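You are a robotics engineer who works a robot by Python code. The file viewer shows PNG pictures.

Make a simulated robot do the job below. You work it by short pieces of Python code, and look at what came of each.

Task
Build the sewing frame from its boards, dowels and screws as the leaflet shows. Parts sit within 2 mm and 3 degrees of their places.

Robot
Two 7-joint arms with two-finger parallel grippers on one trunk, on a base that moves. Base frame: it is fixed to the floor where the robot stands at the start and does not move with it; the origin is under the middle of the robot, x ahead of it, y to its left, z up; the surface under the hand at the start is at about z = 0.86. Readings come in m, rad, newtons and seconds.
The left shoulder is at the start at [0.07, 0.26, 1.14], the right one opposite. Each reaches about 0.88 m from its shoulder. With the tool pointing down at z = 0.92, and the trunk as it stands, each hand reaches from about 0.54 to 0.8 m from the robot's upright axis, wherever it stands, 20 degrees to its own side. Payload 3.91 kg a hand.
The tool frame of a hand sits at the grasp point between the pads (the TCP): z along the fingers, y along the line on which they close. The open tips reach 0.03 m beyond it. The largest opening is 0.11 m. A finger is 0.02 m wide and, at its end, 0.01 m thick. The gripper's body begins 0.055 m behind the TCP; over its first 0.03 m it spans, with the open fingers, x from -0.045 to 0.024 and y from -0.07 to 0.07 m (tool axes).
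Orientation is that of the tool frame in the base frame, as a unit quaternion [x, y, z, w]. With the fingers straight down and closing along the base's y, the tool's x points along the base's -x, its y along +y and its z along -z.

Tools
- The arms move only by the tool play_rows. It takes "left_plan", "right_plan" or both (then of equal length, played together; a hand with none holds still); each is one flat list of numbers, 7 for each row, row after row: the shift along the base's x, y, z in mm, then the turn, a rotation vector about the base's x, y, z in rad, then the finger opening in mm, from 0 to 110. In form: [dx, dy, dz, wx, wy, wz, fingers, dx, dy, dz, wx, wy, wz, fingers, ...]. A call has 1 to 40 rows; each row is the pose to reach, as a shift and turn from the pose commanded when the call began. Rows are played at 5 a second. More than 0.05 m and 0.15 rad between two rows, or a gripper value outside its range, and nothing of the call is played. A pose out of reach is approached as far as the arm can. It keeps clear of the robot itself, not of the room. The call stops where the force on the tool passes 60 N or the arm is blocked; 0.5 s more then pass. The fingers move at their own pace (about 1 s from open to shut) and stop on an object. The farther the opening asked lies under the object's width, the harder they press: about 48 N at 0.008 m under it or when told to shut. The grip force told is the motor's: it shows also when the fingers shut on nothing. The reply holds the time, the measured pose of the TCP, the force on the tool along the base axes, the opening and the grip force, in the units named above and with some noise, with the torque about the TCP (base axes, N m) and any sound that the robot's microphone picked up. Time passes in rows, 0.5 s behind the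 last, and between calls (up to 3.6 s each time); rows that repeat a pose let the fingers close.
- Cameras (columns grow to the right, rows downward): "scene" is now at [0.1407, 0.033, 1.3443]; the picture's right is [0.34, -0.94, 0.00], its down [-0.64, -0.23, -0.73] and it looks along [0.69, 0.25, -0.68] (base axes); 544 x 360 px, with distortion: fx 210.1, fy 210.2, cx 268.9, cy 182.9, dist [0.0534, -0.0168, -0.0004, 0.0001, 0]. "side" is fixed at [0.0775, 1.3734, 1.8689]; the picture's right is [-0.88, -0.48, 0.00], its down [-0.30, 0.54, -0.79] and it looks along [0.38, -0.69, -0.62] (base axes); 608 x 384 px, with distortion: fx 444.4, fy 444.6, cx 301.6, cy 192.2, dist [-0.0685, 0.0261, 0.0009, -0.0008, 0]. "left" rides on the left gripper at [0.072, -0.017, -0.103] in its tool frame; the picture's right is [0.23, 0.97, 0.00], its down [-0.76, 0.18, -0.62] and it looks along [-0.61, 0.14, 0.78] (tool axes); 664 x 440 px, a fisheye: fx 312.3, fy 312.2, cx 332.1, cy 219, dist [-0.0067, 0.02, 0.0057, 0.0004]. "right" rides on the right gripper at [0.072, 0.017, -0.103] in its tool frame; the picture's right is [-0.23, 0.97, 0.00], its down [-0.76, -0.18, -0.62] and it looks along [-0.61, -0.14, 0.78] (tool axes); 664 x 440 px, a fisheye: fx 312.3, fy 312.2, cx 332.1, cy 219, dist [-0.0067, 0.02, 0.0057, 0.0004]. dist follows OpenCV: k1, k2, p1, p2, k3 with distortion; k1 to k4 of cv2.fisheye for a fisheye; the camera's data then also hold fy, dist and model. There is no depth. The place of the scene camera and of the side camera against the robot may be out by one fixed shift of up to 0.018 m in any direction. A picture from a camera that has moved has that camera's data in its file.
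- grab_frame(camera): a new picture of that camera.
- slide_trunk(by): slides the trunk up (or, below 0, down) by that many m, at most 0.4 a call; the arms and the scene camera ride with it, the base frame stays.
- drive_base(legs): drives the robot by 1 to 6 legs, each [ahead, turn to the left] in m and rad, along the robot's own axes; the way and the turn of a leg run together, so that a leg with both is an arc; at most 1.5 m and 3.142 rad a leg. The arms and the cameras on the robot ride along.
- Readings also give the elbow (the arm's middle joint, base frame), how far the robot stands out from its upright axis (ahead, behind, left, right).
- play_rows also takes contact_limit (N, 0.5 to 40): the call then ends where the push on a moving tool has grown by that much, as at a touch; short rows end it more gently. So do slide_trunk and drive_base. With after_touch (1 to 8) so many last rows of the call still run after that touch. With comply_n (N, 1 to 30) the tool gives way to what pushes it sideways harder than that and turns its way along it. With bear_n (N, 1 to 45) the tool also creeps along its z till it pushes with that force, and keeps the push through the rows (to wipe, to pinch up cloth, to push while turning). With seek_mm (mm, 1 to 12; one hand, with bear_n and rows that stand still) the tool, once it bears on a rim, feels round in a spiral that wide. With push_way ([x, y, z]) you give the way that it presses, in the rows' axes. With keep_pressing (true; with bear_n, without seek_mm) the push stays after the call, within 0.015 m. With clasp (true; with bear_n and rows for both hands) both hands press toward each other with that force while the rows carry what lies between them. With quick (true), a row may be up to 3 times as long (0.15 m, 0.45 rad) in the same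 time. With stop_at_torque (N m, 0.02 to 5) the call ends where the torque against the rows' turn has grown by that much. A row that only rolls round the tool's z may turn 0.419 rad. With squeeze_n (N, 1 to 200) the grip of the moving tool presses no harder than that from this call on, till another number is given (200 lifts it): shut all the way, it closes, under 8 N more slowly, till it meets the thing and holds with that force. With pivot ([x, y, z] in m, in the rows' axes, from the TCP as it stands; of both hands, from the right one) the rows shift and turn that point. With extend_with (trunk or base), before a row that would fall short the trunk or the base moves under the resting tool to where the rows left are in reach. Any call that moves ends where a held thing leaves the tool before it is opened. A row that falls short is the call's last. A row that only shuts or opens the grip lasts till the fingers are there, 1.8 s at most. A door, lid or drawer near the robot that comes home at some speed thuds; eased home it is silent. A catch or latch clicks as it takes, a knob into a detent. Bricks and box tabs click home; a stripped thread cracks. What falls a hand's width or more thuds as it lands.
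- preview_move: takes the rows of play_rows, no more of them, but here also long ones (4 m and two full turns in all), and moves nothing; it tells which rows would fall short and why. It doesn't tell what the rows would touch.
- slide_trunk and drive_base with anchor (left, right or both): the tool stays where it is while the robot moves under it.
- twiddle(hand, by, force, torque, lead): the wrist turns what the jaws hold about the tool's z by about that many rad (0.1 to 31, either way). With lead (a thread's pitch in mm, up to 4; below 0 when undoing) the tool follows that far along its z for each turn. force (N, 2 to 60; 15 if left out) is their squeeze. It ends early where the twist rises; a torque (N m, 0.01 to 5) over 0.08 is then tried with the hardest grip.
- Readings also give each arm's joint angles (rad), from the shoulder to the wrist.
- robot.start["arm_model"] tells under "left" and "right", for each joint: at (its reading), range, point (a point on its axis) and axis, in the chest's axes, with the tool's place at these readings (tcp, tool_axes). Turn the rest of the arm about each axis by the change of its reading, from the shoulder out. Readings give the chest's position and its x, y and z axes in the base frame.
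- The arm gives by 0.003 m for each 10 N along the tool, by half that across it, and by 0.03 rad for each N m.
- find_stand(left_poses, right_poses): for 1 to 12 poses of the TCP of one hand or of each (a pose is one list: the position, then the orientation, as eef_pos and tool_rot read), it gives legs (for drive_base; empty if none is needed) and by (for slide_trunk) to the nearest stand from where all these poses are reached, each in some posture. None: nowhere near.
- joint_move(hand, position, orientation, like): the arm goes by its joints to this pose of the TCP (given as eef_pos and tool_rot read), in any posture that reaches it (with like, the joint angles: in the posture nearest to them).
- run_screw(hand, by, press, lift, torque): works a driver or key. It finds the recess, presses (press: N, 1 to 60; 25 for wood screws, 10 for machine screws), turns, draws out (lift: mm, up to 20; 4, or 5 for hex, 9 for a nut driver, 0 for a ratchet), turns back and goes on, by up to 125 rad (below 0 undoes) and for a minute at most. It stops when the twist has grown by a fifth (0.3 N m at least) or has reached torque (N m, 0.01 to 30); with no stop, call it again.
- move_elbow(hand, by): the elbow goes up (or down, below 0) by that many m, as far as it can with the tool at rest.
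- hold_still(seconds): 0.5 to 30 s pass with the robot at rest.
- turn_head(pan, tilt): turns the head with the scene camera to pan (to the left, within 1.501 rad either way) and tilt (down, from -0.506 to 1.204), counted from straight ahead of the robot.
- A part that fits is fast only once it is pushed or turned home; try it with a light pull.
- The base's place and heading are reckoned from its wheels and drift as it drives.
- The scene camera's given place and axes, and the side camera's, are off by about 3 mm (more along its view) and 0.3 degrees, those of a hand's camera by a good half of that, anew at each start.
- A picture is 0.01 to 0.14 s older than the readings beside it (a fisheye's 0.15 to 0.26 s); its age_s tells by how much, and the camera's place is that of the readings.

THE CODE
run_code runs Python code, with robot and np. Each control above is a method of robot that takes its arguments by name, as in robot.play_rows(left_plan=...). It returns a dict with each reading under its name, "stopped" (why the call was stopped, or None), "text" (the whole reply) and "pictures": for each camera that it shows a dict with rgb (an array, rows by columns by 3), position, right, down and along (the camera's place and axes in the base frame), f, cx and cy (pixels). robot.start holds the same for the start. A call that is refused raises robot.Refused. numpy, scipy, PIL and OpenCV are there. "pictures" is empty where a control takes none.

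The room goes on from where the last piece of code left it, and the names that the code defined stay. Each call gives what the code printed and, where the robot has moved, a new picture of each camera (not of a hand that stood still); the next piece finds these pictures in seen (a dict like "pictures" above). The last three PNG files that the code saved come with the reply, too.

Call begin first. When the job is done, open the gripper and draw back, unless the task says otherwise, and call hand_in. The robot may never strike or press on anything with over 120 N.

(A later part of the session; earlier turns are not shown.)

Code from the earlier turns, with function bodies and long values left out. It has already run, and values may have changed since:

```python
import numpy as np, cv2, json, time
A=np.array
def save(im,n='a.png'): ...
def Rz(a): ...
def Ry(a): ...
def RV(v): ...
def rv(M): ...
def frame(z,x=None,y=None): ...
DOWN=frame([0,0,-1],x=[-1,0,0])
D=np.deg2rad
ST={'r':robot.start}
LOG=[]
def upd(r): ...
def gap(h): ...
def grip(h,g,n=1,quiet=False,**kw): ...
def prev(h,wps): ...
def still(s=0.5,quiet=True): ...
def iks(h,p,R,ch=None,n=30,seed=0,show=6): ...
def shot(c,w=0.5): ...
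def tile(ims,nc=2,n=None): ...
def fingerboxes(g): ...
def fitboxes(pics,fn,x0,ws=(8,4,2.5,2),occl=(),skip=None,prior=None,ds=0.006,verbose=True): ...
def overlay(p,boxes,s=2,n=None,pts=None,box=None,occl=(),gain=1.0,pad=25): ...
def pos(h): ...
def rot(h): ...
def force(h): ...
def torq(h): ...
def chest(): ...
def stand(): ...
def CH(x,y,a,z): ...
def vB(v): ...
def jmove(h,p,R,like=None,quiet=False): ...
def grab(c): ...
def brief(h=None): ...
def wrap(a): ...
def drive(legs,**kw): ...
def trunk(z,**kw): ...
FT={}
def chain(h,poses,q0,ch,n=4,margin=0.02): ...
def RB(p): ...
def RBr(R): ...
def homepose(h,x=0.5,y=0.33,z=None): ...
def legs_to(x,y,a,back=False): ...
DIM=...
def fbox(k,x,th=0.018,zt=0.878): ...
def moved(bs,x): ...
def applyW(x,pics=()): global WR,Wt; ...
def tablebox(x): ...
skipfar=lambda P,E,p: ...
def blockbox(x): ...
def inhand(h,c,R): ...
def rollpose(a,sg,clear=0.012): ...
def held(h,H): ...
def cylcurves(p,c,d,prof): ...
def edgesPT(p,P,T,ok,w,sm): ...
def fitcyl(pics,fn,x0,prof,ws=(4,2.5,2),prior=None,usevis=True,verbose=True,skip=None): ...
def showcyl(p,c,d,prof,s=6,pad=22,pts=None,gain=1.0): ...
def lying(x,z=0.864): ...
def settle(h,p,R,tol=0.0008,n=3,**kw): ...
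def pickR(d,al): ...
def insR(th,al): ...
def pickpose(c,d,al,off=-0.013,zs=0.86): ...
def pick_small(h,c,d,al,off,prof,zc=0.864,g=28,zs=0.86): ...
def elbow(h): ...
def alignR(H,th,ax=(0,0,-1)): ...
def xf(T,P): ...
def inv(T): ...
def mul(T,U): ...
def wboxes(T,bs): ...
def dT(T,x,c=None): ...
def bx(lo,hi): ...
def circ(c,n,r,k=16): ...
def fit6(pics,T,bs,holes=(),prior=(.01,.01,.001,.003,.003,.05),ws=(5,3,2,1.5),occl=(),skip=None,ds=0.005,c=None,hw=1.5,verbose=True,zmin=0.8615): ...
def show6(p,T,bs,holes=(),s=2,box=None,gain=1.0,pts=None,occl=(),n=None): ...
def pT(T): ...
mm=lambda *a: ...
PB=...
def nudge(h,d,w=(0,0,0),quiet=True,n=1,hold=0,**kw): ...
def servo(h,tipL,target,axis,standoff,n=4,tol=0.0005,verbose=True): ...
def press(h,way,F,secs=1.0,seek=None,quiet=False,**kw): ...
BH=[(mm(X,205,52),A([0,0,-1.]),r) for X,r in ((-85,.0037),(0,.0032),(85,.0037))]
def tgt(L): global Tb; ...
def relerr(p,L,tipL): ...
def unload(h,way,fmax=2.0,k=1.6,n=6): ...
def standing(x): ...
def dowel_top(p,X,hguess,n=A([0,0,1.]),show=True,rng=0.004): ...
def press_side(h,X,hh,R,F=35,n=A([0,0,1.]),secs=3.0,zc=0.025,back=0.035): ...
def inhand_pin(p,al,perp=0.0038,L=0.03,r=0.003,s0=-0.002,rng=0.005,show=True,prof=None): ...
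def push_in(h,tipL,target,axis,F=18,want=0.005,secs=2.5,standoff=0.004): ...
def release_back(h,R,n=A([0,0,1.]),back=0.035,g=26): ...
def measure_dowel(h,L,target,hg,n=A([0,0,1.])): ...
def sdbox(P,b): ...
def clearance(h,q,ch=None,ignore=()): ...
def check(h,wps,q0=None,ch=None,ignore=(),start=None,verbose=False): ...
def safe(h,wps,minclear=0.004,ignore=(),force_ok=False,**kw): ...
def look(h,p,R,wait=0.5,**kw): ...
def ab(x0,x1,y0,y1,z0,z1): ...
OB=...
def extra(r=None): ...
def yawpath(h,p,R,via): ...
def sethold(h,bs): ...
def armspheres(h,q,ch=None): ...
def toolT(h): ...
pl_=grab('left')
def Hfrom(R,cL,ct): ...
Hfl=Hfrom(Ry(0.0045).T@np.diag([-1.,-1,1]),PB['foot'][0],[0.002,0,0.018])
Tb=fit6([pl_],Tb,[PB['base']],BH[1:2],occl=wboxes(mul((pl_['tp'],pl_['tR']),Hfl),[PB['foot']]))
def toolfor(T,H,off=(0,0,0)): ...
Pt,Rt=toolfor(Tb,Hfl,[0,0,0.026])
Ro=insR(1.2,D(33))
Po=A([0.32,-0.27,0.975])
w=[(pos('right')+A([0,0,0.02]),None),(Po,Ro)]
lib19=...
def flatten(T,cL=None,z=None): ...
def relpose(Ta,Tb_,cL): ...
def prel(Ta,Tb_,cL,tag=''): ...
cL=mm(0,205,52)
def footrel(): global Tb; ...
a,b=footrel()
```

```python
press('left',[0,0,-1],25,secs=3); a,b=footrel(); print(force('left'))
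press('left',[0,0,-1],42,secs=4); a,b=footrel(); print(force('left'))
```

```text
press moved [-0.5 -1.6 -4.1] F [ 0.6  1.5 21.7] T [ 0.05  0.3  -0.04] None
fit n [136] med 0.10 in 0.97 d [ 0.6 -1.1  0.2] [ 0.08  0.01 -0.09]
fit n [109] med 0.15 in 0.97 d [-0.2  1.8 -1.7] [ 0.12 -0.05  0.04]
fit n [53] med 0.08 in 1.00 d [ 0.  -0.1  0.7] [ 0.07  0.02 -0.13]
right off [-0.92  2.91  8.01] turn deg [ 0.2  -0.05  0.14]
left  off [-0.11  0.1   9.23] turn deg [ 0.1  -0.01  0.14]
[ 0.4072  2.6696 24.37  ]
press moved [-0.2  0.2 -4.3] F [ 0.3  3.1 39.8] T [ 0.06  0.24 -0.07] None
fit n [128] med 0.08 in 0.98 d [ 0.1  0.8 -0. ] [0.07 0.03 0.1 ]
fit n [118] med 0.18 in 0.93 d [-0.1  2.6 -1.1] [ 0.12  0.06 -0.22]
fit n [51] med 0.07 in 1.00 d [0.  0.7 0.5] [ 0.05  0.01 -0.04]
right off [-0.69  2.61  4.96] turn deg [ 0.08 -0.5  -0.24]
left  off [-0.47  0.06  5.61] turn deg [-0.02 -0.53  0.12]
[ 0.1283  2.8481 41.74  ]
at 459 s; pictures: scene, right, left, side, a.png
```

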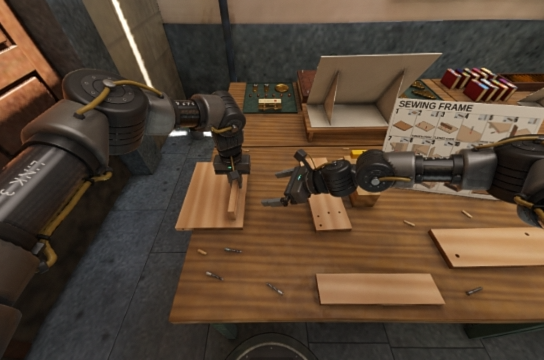

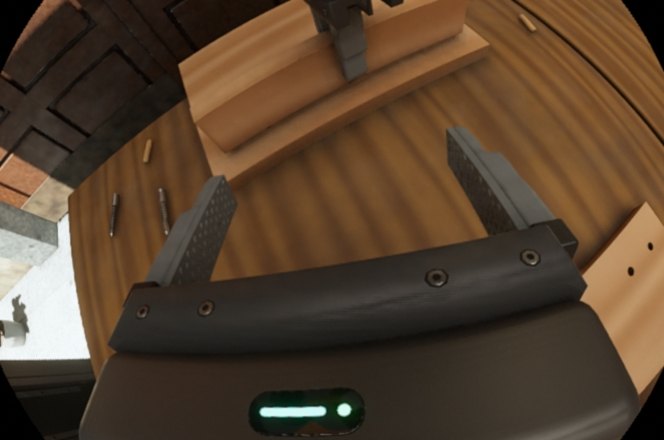

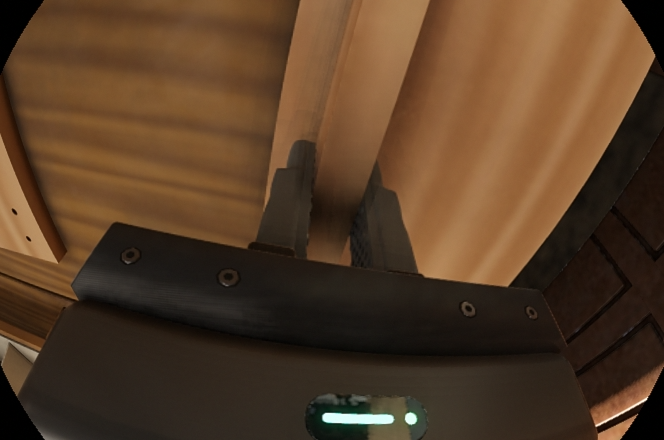

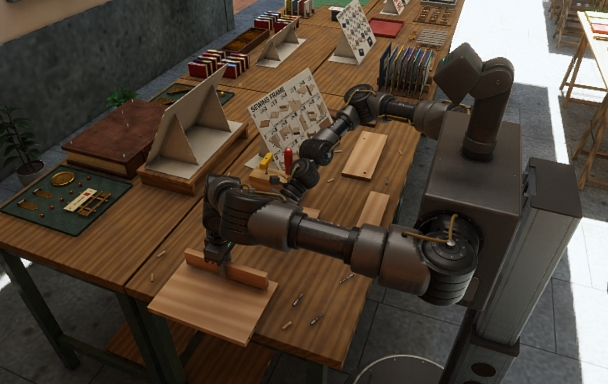

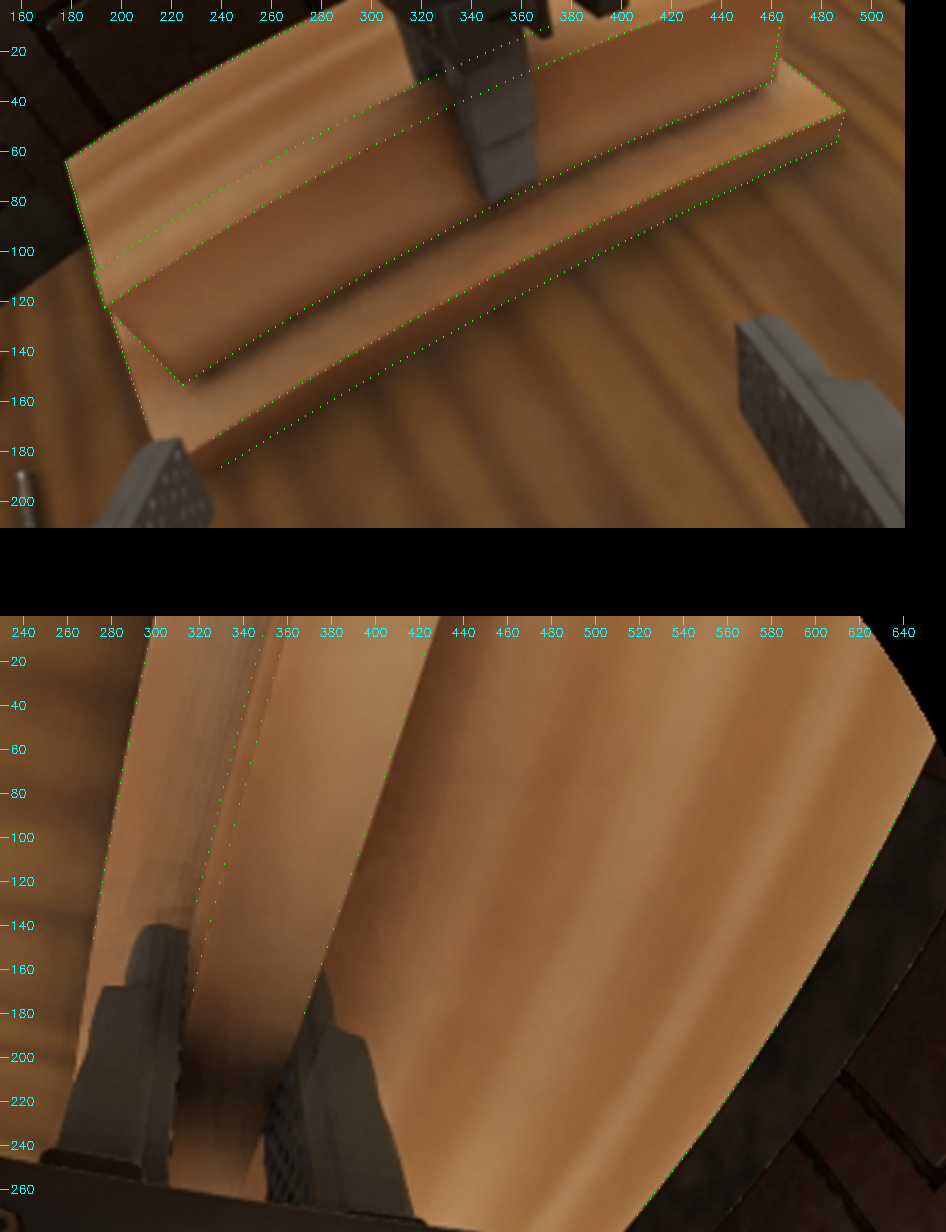

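```python
for i in range(8):
    nudge('left',[0,0,-0.002],n=2,hold=2)
    print(pos('left'),np.round(force('left'),1),np.round(torq('left'),2),ST['r']['stopped']); extra()
    if force('left')[2]>52 or ST['r']['stopped']: break
a,b=footrel(); print(force('left'))
```

```text
[ 0.3873 -0.129   0.9258] [-0.   3.7 42.5] [ 0.02  0.09 -0.05] None
[ 0.389  -0.1276  0.9246] [-1.7  4.1 44.7] [ 0.04  0.02 -0.13] None
[ 0.3876 -0.1276  0.9239] [-2.   4.2 45.2] [ 0.02  0.02 -0.07] None
[ 0.3881 -0.128   0.9211] [-1.2  2.7 45.2] [ 0.03 -0.01 -0.06] None
[ 0.3893 -0.1285  0.9194] [-1.3  2.5 45.6] [ 0.    0.01 -0.07] None
[ 0.3886 -0.128   0.9168] [-1.9  3.1 45.3] [ 0.01 -0.04 -0.06] None
[ 0.3883 -0.1288  0.9148] [-2.3  2.9 45. ] [ 0.04 -0.01 -0.07] None
[ 0.3889 -0.1289  0.9133] [-2.   3.3 46.2] [ 0.03 -0.1  -0.1 ] None
fit n [133] med 0.09 in 0.99 d [-0.6 -0.6 -0.2] [ 0.06  0.02 -0.01]
fit n [85] med 0.40 in 0.75 d [-0.4 -0.  -0.2] [ 0.04 -0.18  0.29]
fit n [46] med 0.06 in 1.00 d [ 0.  -0.3  0.2] [ 0.02  0.01 -0.25]
right off [ 0.49  0.37 -8.59] turn deg [-0.07 -1.13  0.16]
left  off [ 0.28  0.13 -8.79] turn deg [-0.08 -0.94  0.12]
[-2.113   3.2888 45.3   ]
at 467 s; pictures: scene, left, side, a.png
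```

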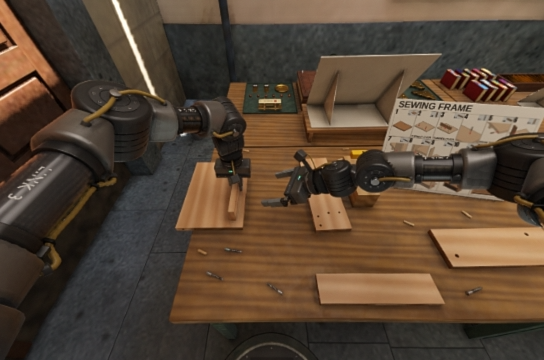

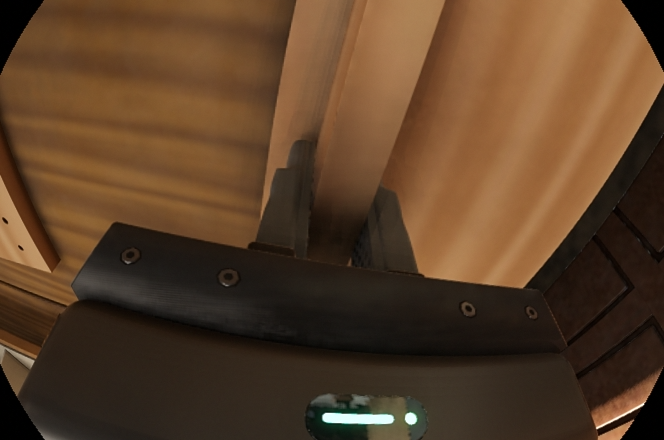

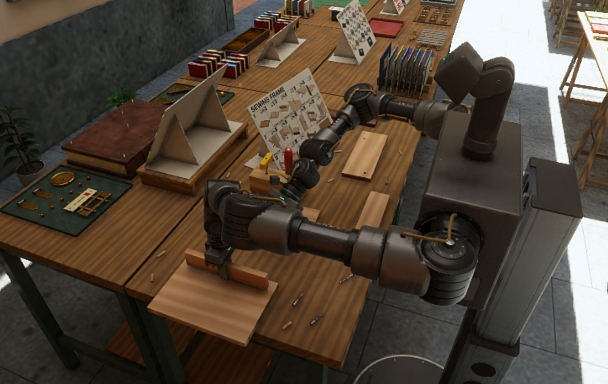

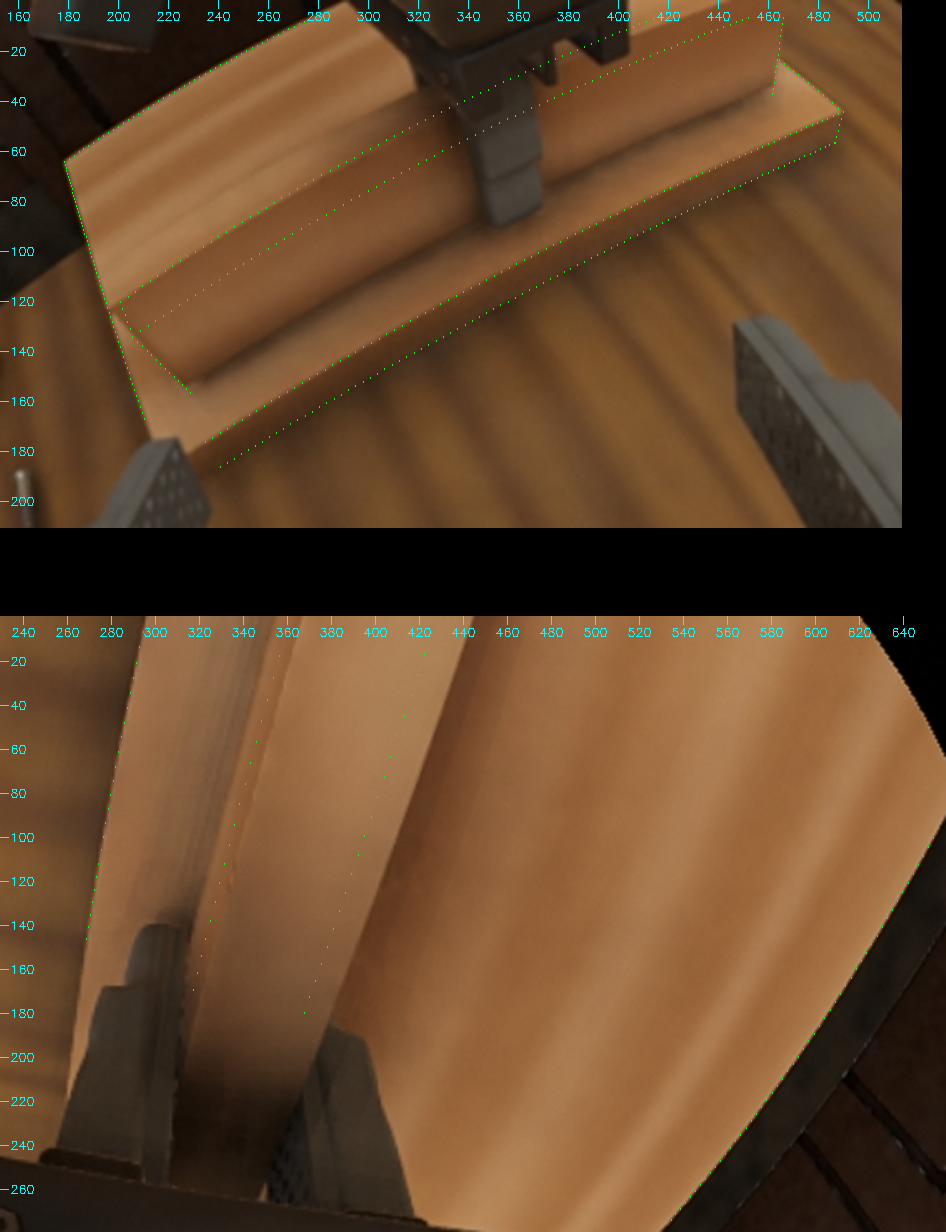

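```python
unload('left',[0,0,-1],k=2.5); grip('left',40,2,quiet=True); sethold('left',None)
nudge('left',[0,0,0.075],n=5); grip('left',0,1,quiet=True)
r=upd(robot.slide_trunk(by=-0.07,anchor='both')); print(stand(),r['stopped']); extra(); brief(); print(elbow('right'))
OB['foot']=wboxes((Tb[0]+A([0,0,0.005]),Tb[1]),[PB['foot']])
lib20=r'''
def press_tip(h,X,R,F=44,secs=3.0,n=A([0,0,1.]),extra_to=None,up=0.015):
    """press on the point X with the shut fingertips"""
    P=A(X)-R@A([0,0,0.03])
    safe(h,[(P+n*up,R)],quiet=True,step=0.02); settle(h,P+n*up,R,tol=0.0012,n=2)
    nudge(h,-n*(up+0.008),n=int((up+0.008)/0.002),contact_limit=3); still(0.5); h0=(pos(h)-P)@n
    press(h,-n,F,secs=secs,quiet=True); still(0.5)
    if extra_to:
        for i in range(12):
            f=force(h)@n
            if f>extra_to-1.5 or ST['r']['stopped']: break
            nudge(h,-n*min(0.002,(extra_to-f)/3000),n=1,hold=2)
    h1=(pos(h)-P)@n
    print('touch at %.1f, pressed to %.1f with'%(h0*1000,h1*1000),np.round(force(h),1),np.round(torq(h),2),ST['r']['stopped']); extra()
    unload(h,-n,4,k=2.2); still(0.5); print('   unloaded at %.1f'%((pos(h)-P)@n*1000),np.round(force(h),1))
    safe(h,[(P+n*up,R)],quiet=True,step=0.01)
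'''
open('lib20.py','w').write(lib20); exec(lib20)
Rv=frame([0,0,-1],x=-Tb[1][:,0])
for X in (85,-85): print(X,prev('left',[(xf(Tb,mm(X,205,0))+A([0,0,0.05]),Rv),(xf(Tb,mm(X,205,0))+A([0,0,0.01]),Rv)]))
```

```text
[-0.2297 -0.2503 -0.0017  1.2092] None
left p [ 0.3879 -0.1291  0.9877] z [ 0.002 -0.002 -1.   ] x [-1.     0.003 -0.002] gap 0.0002 37.2 F [ 0.4 -0.6 -0.3] T [0.01 0.05 0.01] j [ 1.82  0.13 -1.96  1.18 -1.33  0.36  2.62]
right p [ 0.3198 -0.2699  0.9764] z [ 0.303  0.783 -0.543] x [0.197 0.506 0.84 ] gap 0.1096 0.1 F [-0.2 -0.3 -0.2] T [0.   0.01 0.01] j [ 1.52  0.58 -1.83  1.9  -0.3  -0.16 -1.63]
[ 0.169  -0.6929  1.1831]
85 left hand would fall short: row 1, 2 (row 1: joint 3 at its end (1 is at the shoulder); short by 0.005 m and 0.0 rad; another posture of the arm reaches the last pose; with extend_with the robot looks for a place from which the rows are in reach)
-85 every row is in reach
at 479 s; pictures: scene, right, left, side
```

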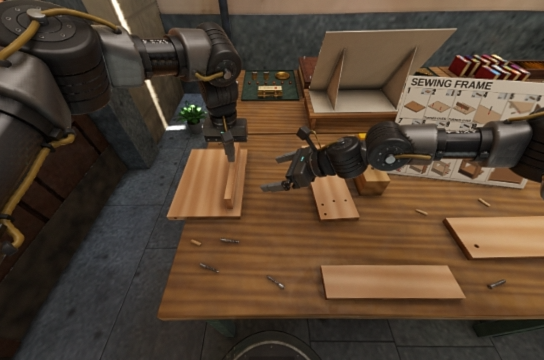

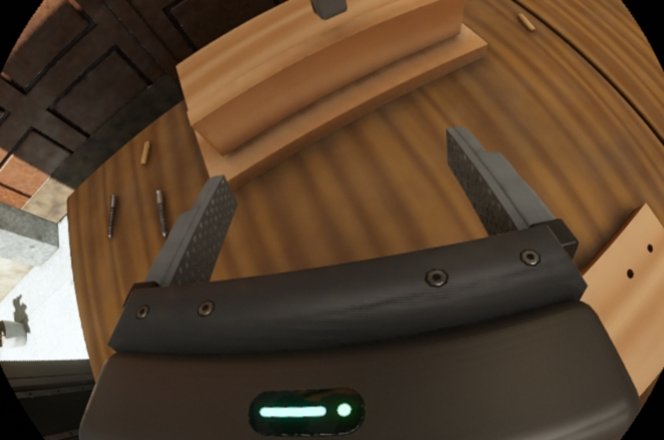

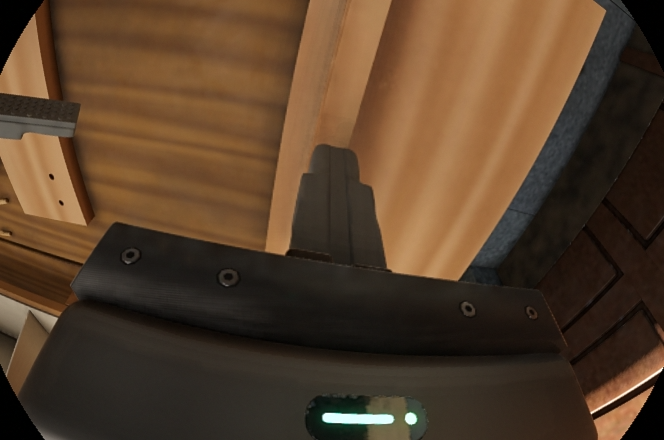

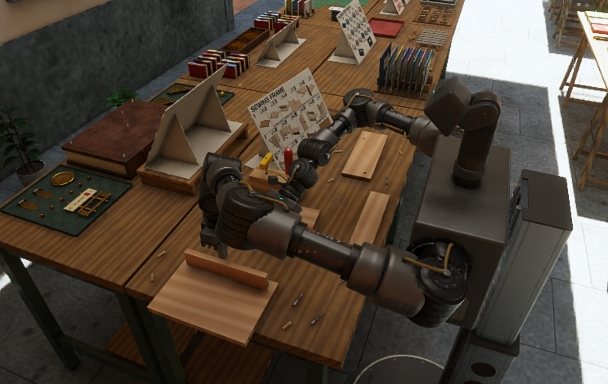

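```python
def footgap():
    q=shot('right'); global Tb; Tb=flatten(Tb,cL,0.878)
    lf=[(pos('left')+rot('left')@c,rot('left'),hs) for c,R,hs in fingerboxes(gap('left'))]
    Tb=fit6([q],Tb,[PB['base']],occl=wboxes(Tb,[PB['foot']])+lf,c=xf(Tb,cL),prior=(.005,.005,.001,.002,.002,.02),verbose=False)
    T=fit6([q],(Tb[0]+A([0,0,0.002]),Tb[1]),[PB['foot']],occl=lf,c=xf(Tb,cL),prior=(.0002,.0002,.005,.0005,.02,.0005),ws=(5,3,2,1.5),verbose=False)
    print('gaps',[np.round((xf(T,mm(X,205,52))-xf(Tb,mm(X,205,52)))[2]*1000,1) for X in(-85,85)])
    return overlay(q,wboxes(Tb,[PB['base']])+wboxes(T,[PB['foot']]),3)
footgap()
press_tip('left',xf(Tb,mm(-85,205,-4)),Rv,F=40); footgap()
Rv2=Ry(-0.2)@Rv
press_tip('left',xf(Tb,mm(80,205,-5)),Rv2,F=40); save(footgap())
```

```text
gaps [np.float64(4.9), np.float64(5.0)]
touch at 0.9, pressed to -0.1 with [ 0.1  4.2 38.7] [ 0.21  0.08 -0.07] None
   unloaded at -0.0 [-0.2  0.3  2.7]
gaps [np.float64(3.3), np.float64(4.9)]
touch at 3.3, pressed to -1.3 with [ 3.4  1.2 39.4] [0.06 0.01 0.02] None
   unloaded at -1.1 [ 1.1 -0.9  2.7]
gaps [np.float64(3.4), np.float64(2.3)]
at 510 s; pictures: scene, left, side, a.png
```

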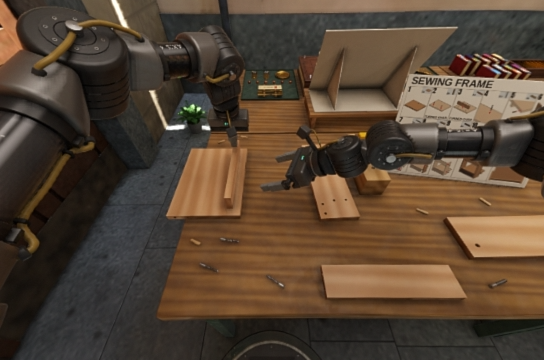

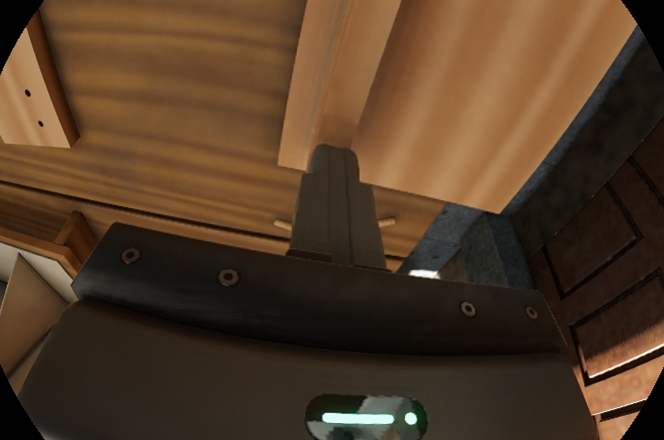

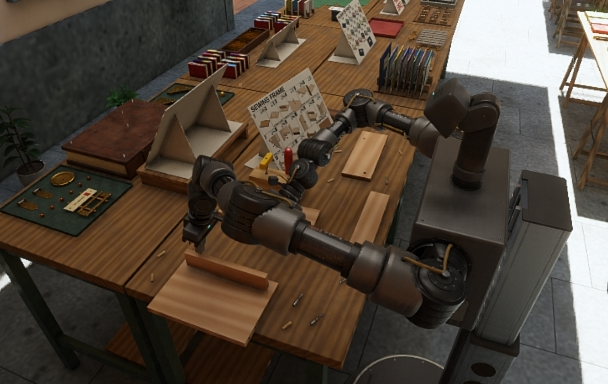

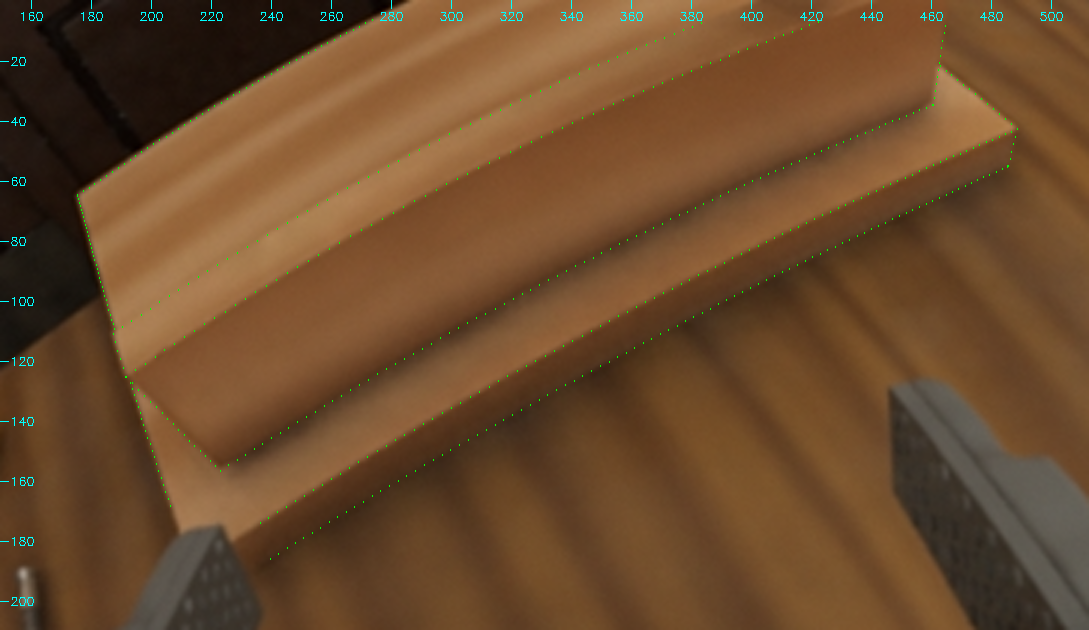

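```python
press_tip('left',xf(Tb,mm(-85,205,-3)),Rv,F=45,secs=2,extra_to=53); footgap()
press_tip('left',xf(Tb,mm(80,205,-3)),Rv2,F=45,secs=2,extra_to=53); save(footgap())
```

```text
touch at 1.1, pressed to -2.1 with [-0.1  6.1 51.6] [ 0.18  0.09 -0.09] None
   unloaded at -1.9 [-0.4  0.7  2.7]
gaps [np.float64(0.8), np.float64(2.7)]
touch at 2.1, pressed to -1.4 with [ 4.1  2.1 51.9] [0.1  0.01 0.02] None
   unloaded at -1.2 [ 2.2 -0.3  3.8]
gaps [np.float64(0.6), np.float64(-0.2)]
at 543 s; pictures: scene, left, side, a.png
```

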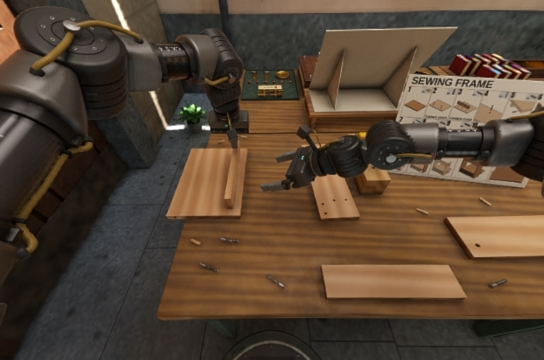

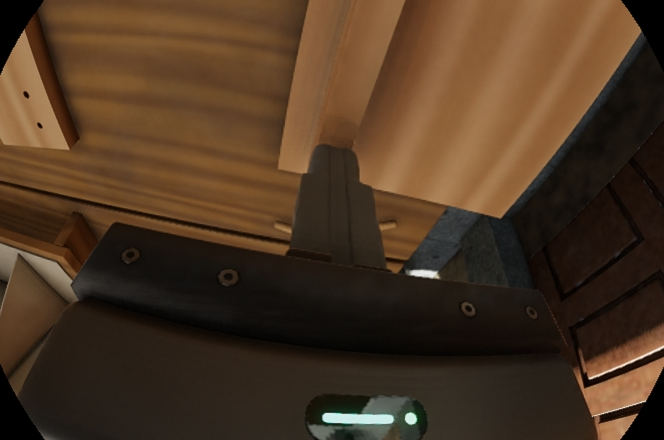

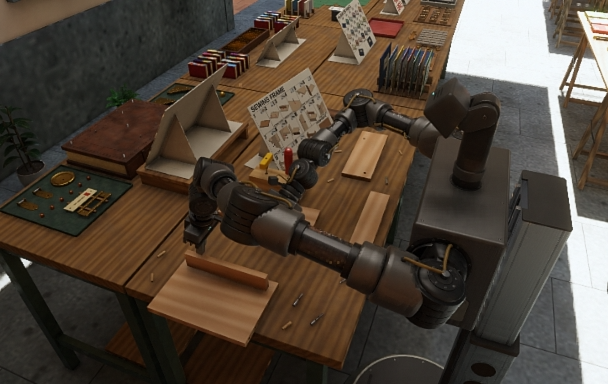

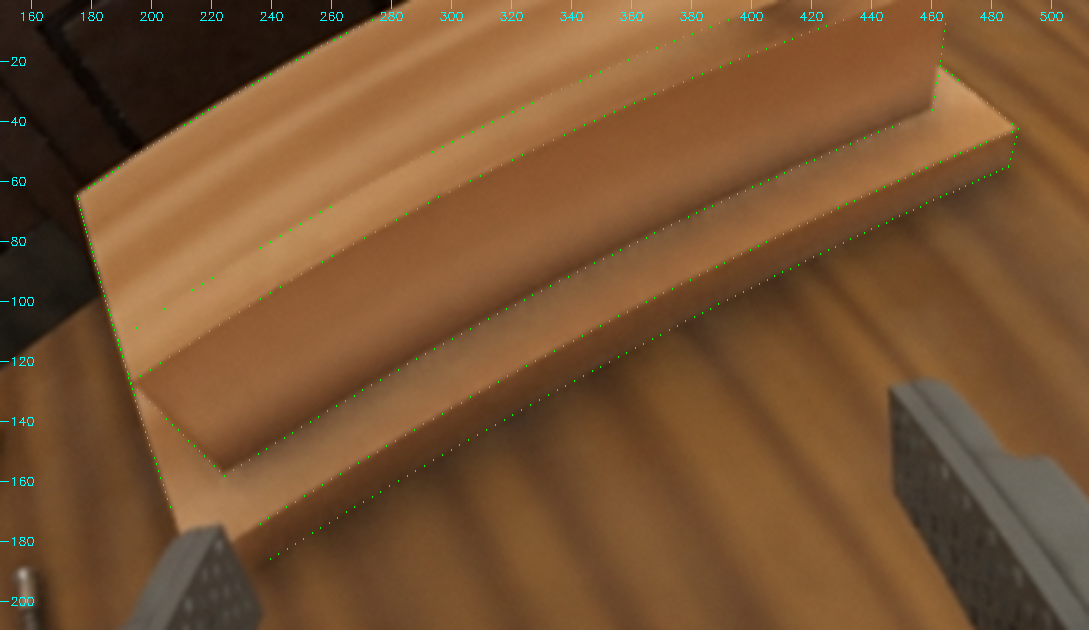

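```python
press_tip('left',xf(Tb,mm(-85,205,0)),Rv,F=45,secs=2,extra_to=53); save(footgap())
OB['foot']=wboxes(Tb,[PB['foot']]); OB['base']=wboxes(Tb,[PB['base']]); print(pT(Tb))
print(set(l.split(':')[0] for t in LOG for l in t.split('\n')))
```

```text
touch at 1.8, pressed to 0.2 with [ 1.7  5.9 52.4] [ 0.17  0.29 -0.06] None
   unloaded at 0.3 [-0.5  0.7  2.6]
gaps [np.float64(-0.2), np.float64(-0.1)]
o [0.385  0.076  0.9304] X [ 1.      0.0006 -0.0006] Y [ 0.0006 -1.     -0.0014] Z [-0.0006  0.0014 -1.    ]
{'stops so far', 'right_elbow', 'right_tool_rot', 'left_grasp_force', "right joints allow a turn about the tool's z of", 'stopped in row 7 (right hand)', 'stands out', 'stopped in row 6 (right hand)', 'robot x, y, heading', 'stopped in row 5 (right hand)', 'trunk travel left (down, up)', 't', 'left_tool_rot', 'right_eef_pos', 'right_joint angles', 'chest position', 'left_wrist_torque', 'the right tool went since the first touch', 'left_force', 'stopped in row 8 (left hand)', 'stopped in row 2 (right hand)', 'left_elbow', 'stopped in row 8 (right hand)', 'left_eef_pos', 'left_mean force', 'right_finger_gap', 'head pan, tilt', 'right_grasp_force', "left joints allow a turn about the tool's z of", 'right hand out of reach, approached as far as the arm can', 'the right forearm leant on something, up to 15 N', 'stopped in row 10 (left hand)', 'left_joint angles', 'right_force', 'chest axes', 'left_finger_gap', 'stopped in row 9 (left hand)', 'right_mean force', 'right_wrist_torque'}
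at 560 s; pictures: scene, left, side, a.png
```

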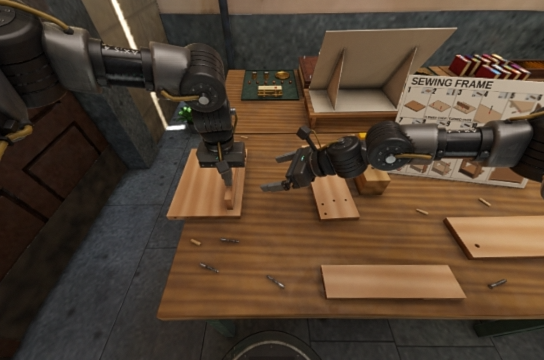

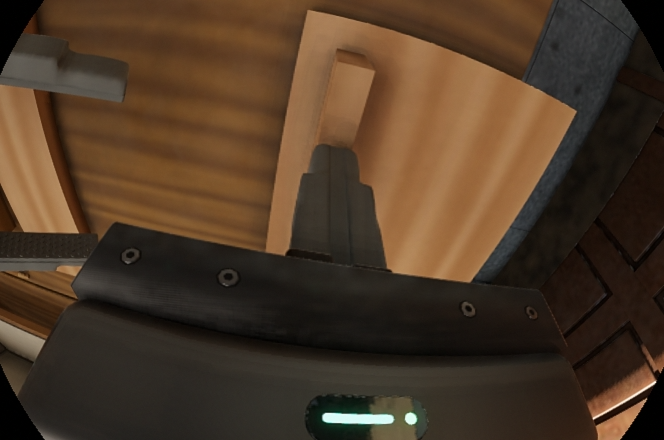

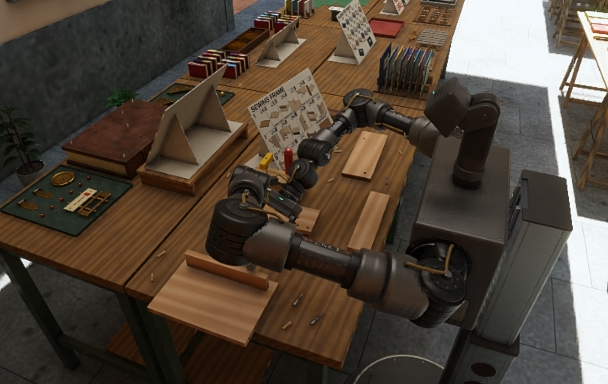

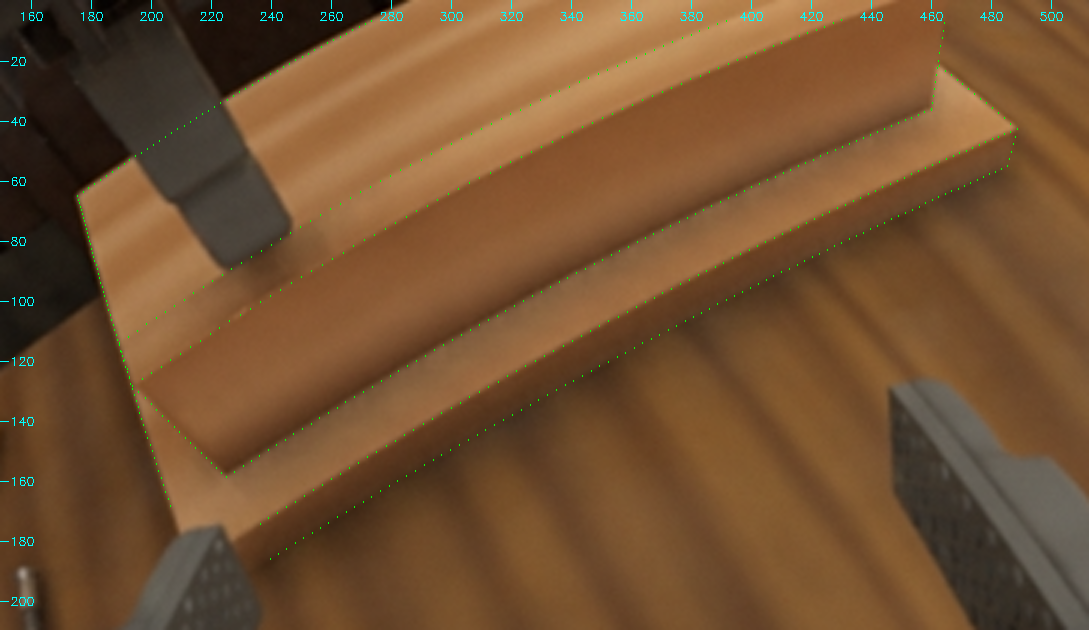

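```python
safe('left',[(pos('left')+A([0,0,0.08]),None),([0.27,0.02,1.12],Rz(-0.3)@DOWN)],g=100,quiet=True)
safe('right',[(pos('right')+A([0,0,0.08]),None),([0.22,-0.42,1.1],Rz(np.pi*1.2)@DOWN),([0.2,-0.5,1.1],Rz(np.pi*0.8)@DOWN)],quiet=True)
brief()
for sx in(-0.23,-0.33):
  for cz in (1.3,1.4):
    ch=CH(sx,-0.25,0,cz); print(sx,cz)
    for P in ([0.064,-0.52,0.892],[0.18,-0.88,0.912]): iks('right',P,Rz(np.pi/2)@DOWN,ch,n=10,show=1)
```

```text
left p [0.2691 0.0189 1.1199] z [ 0.001  0.006 -1.   ] x [-0.958  0.287  0.   ] gap 0.1001 0.1 F [-0.1  0.6  1. ] T [-0.02 -0.02 -0.02] j [ 2.31  0.57 -2.12  1.88 -1.29  0.54  2.49]
right p [ 0.2005 -0.5012  1.0993] z [-0.005  0.004 -1.   ] x [ 0.809 -0.587 -0.006] gap 0.1096 0.1 F [ 0.3  0.5 -0.3] T [-0.02 -0.02 -0.02] j [ 2.3   0.63 -2.04  2.18 -1.23  0.48  0.55]
-0.23 1.3
[ 1.61  0.55 -2.47  2.41 -0.87 -0.58  1.63] m 0.10 elbow [ 0.17 -0.69  1.29]
[1.62 0.39 2.13 1.44 1.   0.12 1.3 ] m 0.43 elbow [ 0.18 -0.68  1.3 ]
-0.23 1.4
[ 1.1   0.73 -2.01  2.12 -1.05 -0.69  1.29] m 0.39 elbow [ 0.1  -0.74  1.25]
[1.39 0.44 2.29 1.2  0.91 0.06 1.42] m 0.28 elbow [ 0.16 -0.69  1.32]
-0.33 1.3
[ 1.53  0.67 -2.12  2.11 -1.08 -0.32  1.37] m 0.39 elbow [ 0.05 -0.73  1.27]
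[ 0.61  0.42  0.67  1.16 -0.29 -1.89 -2.07] m 0.11 elbow [-0.05 -0.68  1.04]
-0.33 1.4
[ 1.16  0.68 -1.91  1.85 -1.06 -0.46  1.1 ] m 0.40 elbow [ 0.02 -0.73  1.27]
[ 0.56  0.44  0.6   0.89 -0.17 -1.59 -2.12] m 0.42 elbow [-0.06 -0.69  1.13]
at 568 s; pictures: scene, right, left, side
```

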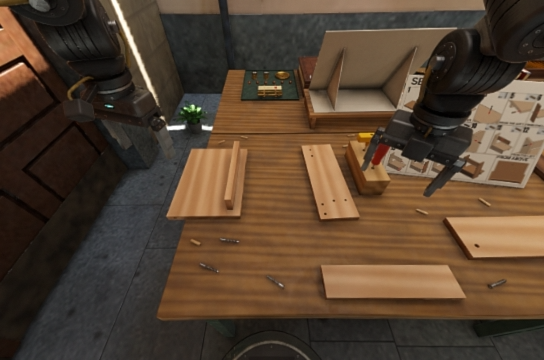

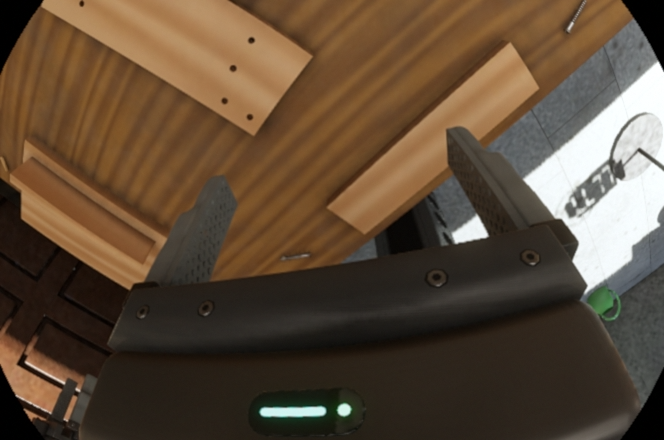

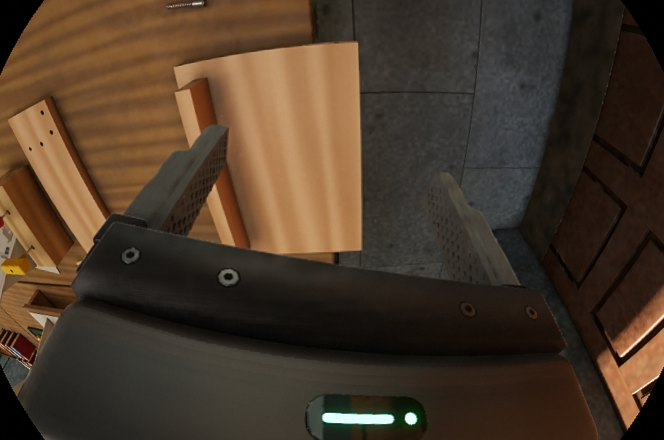

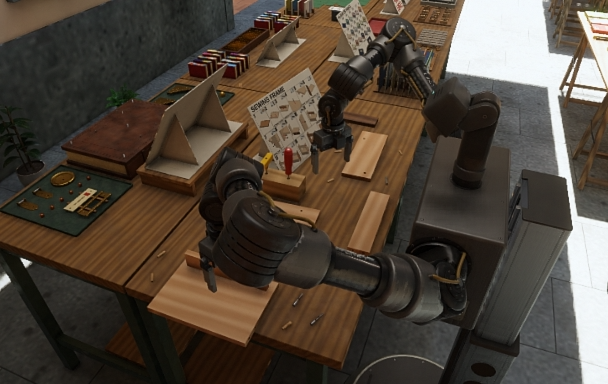

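```python
trunk(1.31)
lib21=r'''
def locate(h,k,x0=None,zt=0.878,ws=(6,4,2,2),p=None,prior=(.01,.01,.05)):
    p=p or shot(h); x=fitboxes([p],lambda x:[fbox(k,x,1e-4,zt)],FT[k] if x0 is None else x0,ws=ws,prior=prior); FT[k]=x; OB[k]=[fbox(k,x,0.018,zt)]
    print(k,x); return p,x
def pick_flat(h,k,R0,off=0.0,g=None,zt=0.878,refit=True):
    """grip a lying strip across its width from above; R0 gives the rough tool orientation; off along tool x"""
    def pose():
        c,R,hs=fbox(k,FT[k],0.018,zt); u=R[:,0]*np.sign(R[:,0]@R0[:,0]); P=c+u*off; P[2]=zt+0.014
        return P,frame([0,0,-1],x=u),(c,R,hs)
    P,R,b=pose(); g=g or min(110,DIM[k][1]*1000+22)
    safe(h,[(P+A([0,0,0.06]),R)],g=g,quiet=True)
    if refit: locate(h,k,zt=zt,ws=(4,2),prior=(.003,.003,.02)); P,R,b=pose()
    safe(h,[(P+A([0,0,0.022]),R)],quiet=True); settle(h,P+A([0,0,0.022]),R,n=2)
    r=safe(h,[(P,R)],step=0.005,contact_limit=4,quiet=True)
    if r['stopped']: brief(h); raise Exception('touched early')
    grip(h,0,2,quiet=True); print('gap',gap(h))
    H=mul(inv(toolT(h)),(b[0],b[1])); H=(H[0]*A([1,0,1]),H[1]); OB.pop(k); 
    nudge(h,[0,0,0.03],n=3); sethold(h,[(H[0],H[1],b[2])]); still(0.5); print('load',np.round(force(h),1),np.round(torq(h),2))
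    return H
def put_down(h,P,R,g,up=0.02,lim=3.5):
    safe(h,[(P+A([0,0,up]),R)],quiet=True); settle(h,P+A([0,0,up]),R,tol=0.0012,n=2)
    nudge(h,[0,0,-up-0.006],n=int((up+0.006)/0.002),contact_limit=lim); print('down at',np.round((pos(h)-P)*1000,1),np.round(force(h),1))
    grip(h,g,2,quiet=True); sethold(h,None)
'''
open('lib21.py','w').write(lib21); exec(lib21)
safe('right',[([0.1,-0.52,1.05],Rz(np.pi/2)@DOWN)],quiet=True)
p,x=locate('right','bar')
Hb=pick_flat('right','bar',Rz(np.pi/2)@DOWN)
Rb2=Rz(np.pi)@DOWN; Pb=A([0.37,-0.30,0.892])
w=[(pos('right')+A([0.03,0,0.04]),None),([0.2,-0.35,0.98],Rz(2.4)@DOWN),(Pb+A([0,0,0.06]),Rb2)]; check('right',w+[(Pb+A([0,0,0.02]),Rb2)],verbose=True); print(prev('right',w+[(Pb,Rb2)]))
```

```text
stand [-0.2305 -0.2504 -0.0017  1.31  ] None
Traceback (most recent call last):
  File "code82", line 28, in <module>
    safe('right',[([0.1,-0.52,1.05],Rz(np.pi/2)@DOWN)],quiet=True)
    ~~~~^^^^^^^^^^^^^^^^^^^^^^^^^^^^^^^^^^^^^^^^^^^^^^^^^^^^^^^^^^
Exception: right hand would fall short: row 1 (row 1: joint 3, 4 at its end (1 is at the shoulder); short by 0.035 m and 0.192 rad; the last pose is in reach with the trunk moved by 0.05 m; with extend_with the robot looks for a place from which the rows are in reach)
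at 569 s; pictures: scene, right, left, side
```

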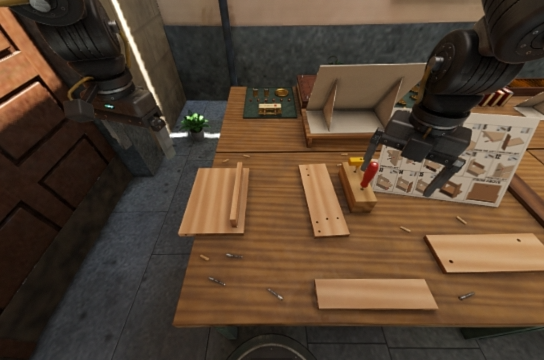

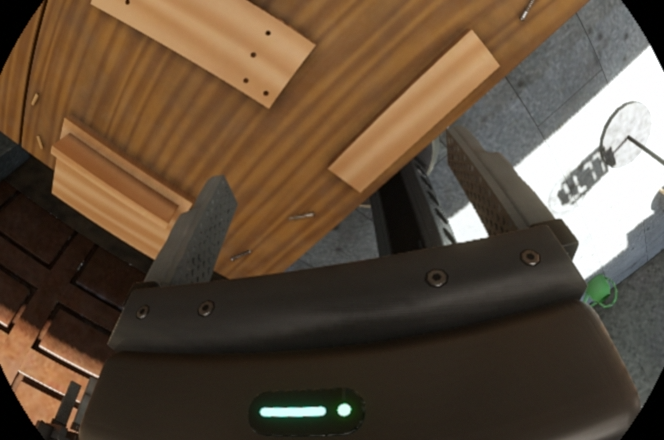

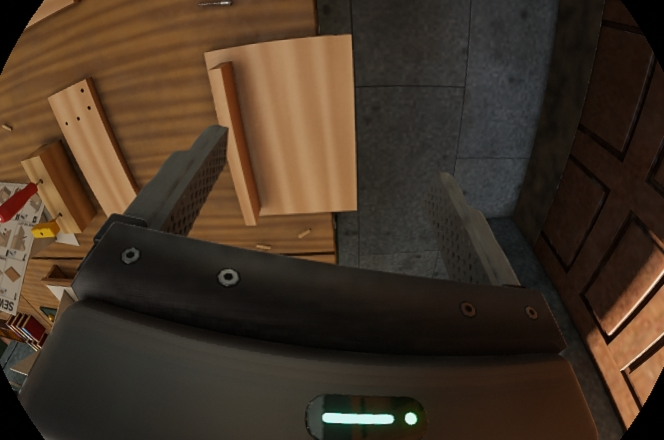

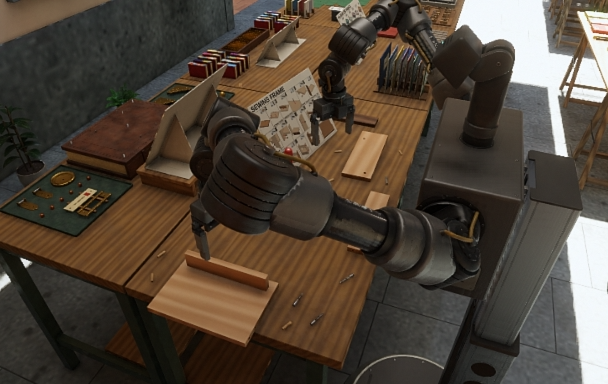

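```python
trunk(1.39)
safe('right',[([0.15,-0.52,1.05],Rz(2.0)@DOWN),([0.1,-0.52,1.0],Rz(np.pi/2)@DOWN)],quiet=True)
p,x=locate('right','bar')
Hb=pick_flat('right','bar',Rz(np.pi/2)@DOWN)
safe('right',[(pos('right')+A([0.03,0,0.04]),None),([0.18,-0.38,1.08],Rz(2.2)@DOWN)])
trunk(1.28)
Rb2=Rz(np.pi)@DOWN; Pb=A([0.37,-0.30,0.892])
w=[(Pb+A([0,0,0.08]),Rb2)]; check('right',w+[(Pb+A([0,0,0.02]),Rb2)],verbose=True); print(prev('right',w+[(Pb,Rb2)]))
```

```text
stand [-0.23   -0.2516 -0.0017  1.3911] None
n [134] med 0.04 in 1.00
bar [ 0.0628 -0.5198  1.581 ]
n [110] med 0.11 in 1.00
bar [ 0.0619 -0.5199  1.5804]
gap 0.0699
load [ 0.1  0.  -2.8] [0.02 0.06 0.01]
right p [ 0.1805 -0.378   1.0785] z [-0.001 -0.002 -1.   ] x [ 0.584 -0.812  0.001] gap 0.0698 48.0 F [ 0.1  0.8 -2.6] T [0.02 0.02 0.02] j [ 1.72  0.3  -1.96  2.13 -1.21 -0.06  1.17]
stand [-0.231  -0.251  -0.0017  1.2866] None
{'clear': 0.019, 'part': 'held', 'what': 'table', 'err': 0.0, 'elbow': 1.284, 'q': array([ 1.61, -0.1 , -2.23,  1.06, -0.99,  0.35, -0.33]), 'tight': []}
every row is in reach
at 585 s; pictures: scene, right, left, side
```

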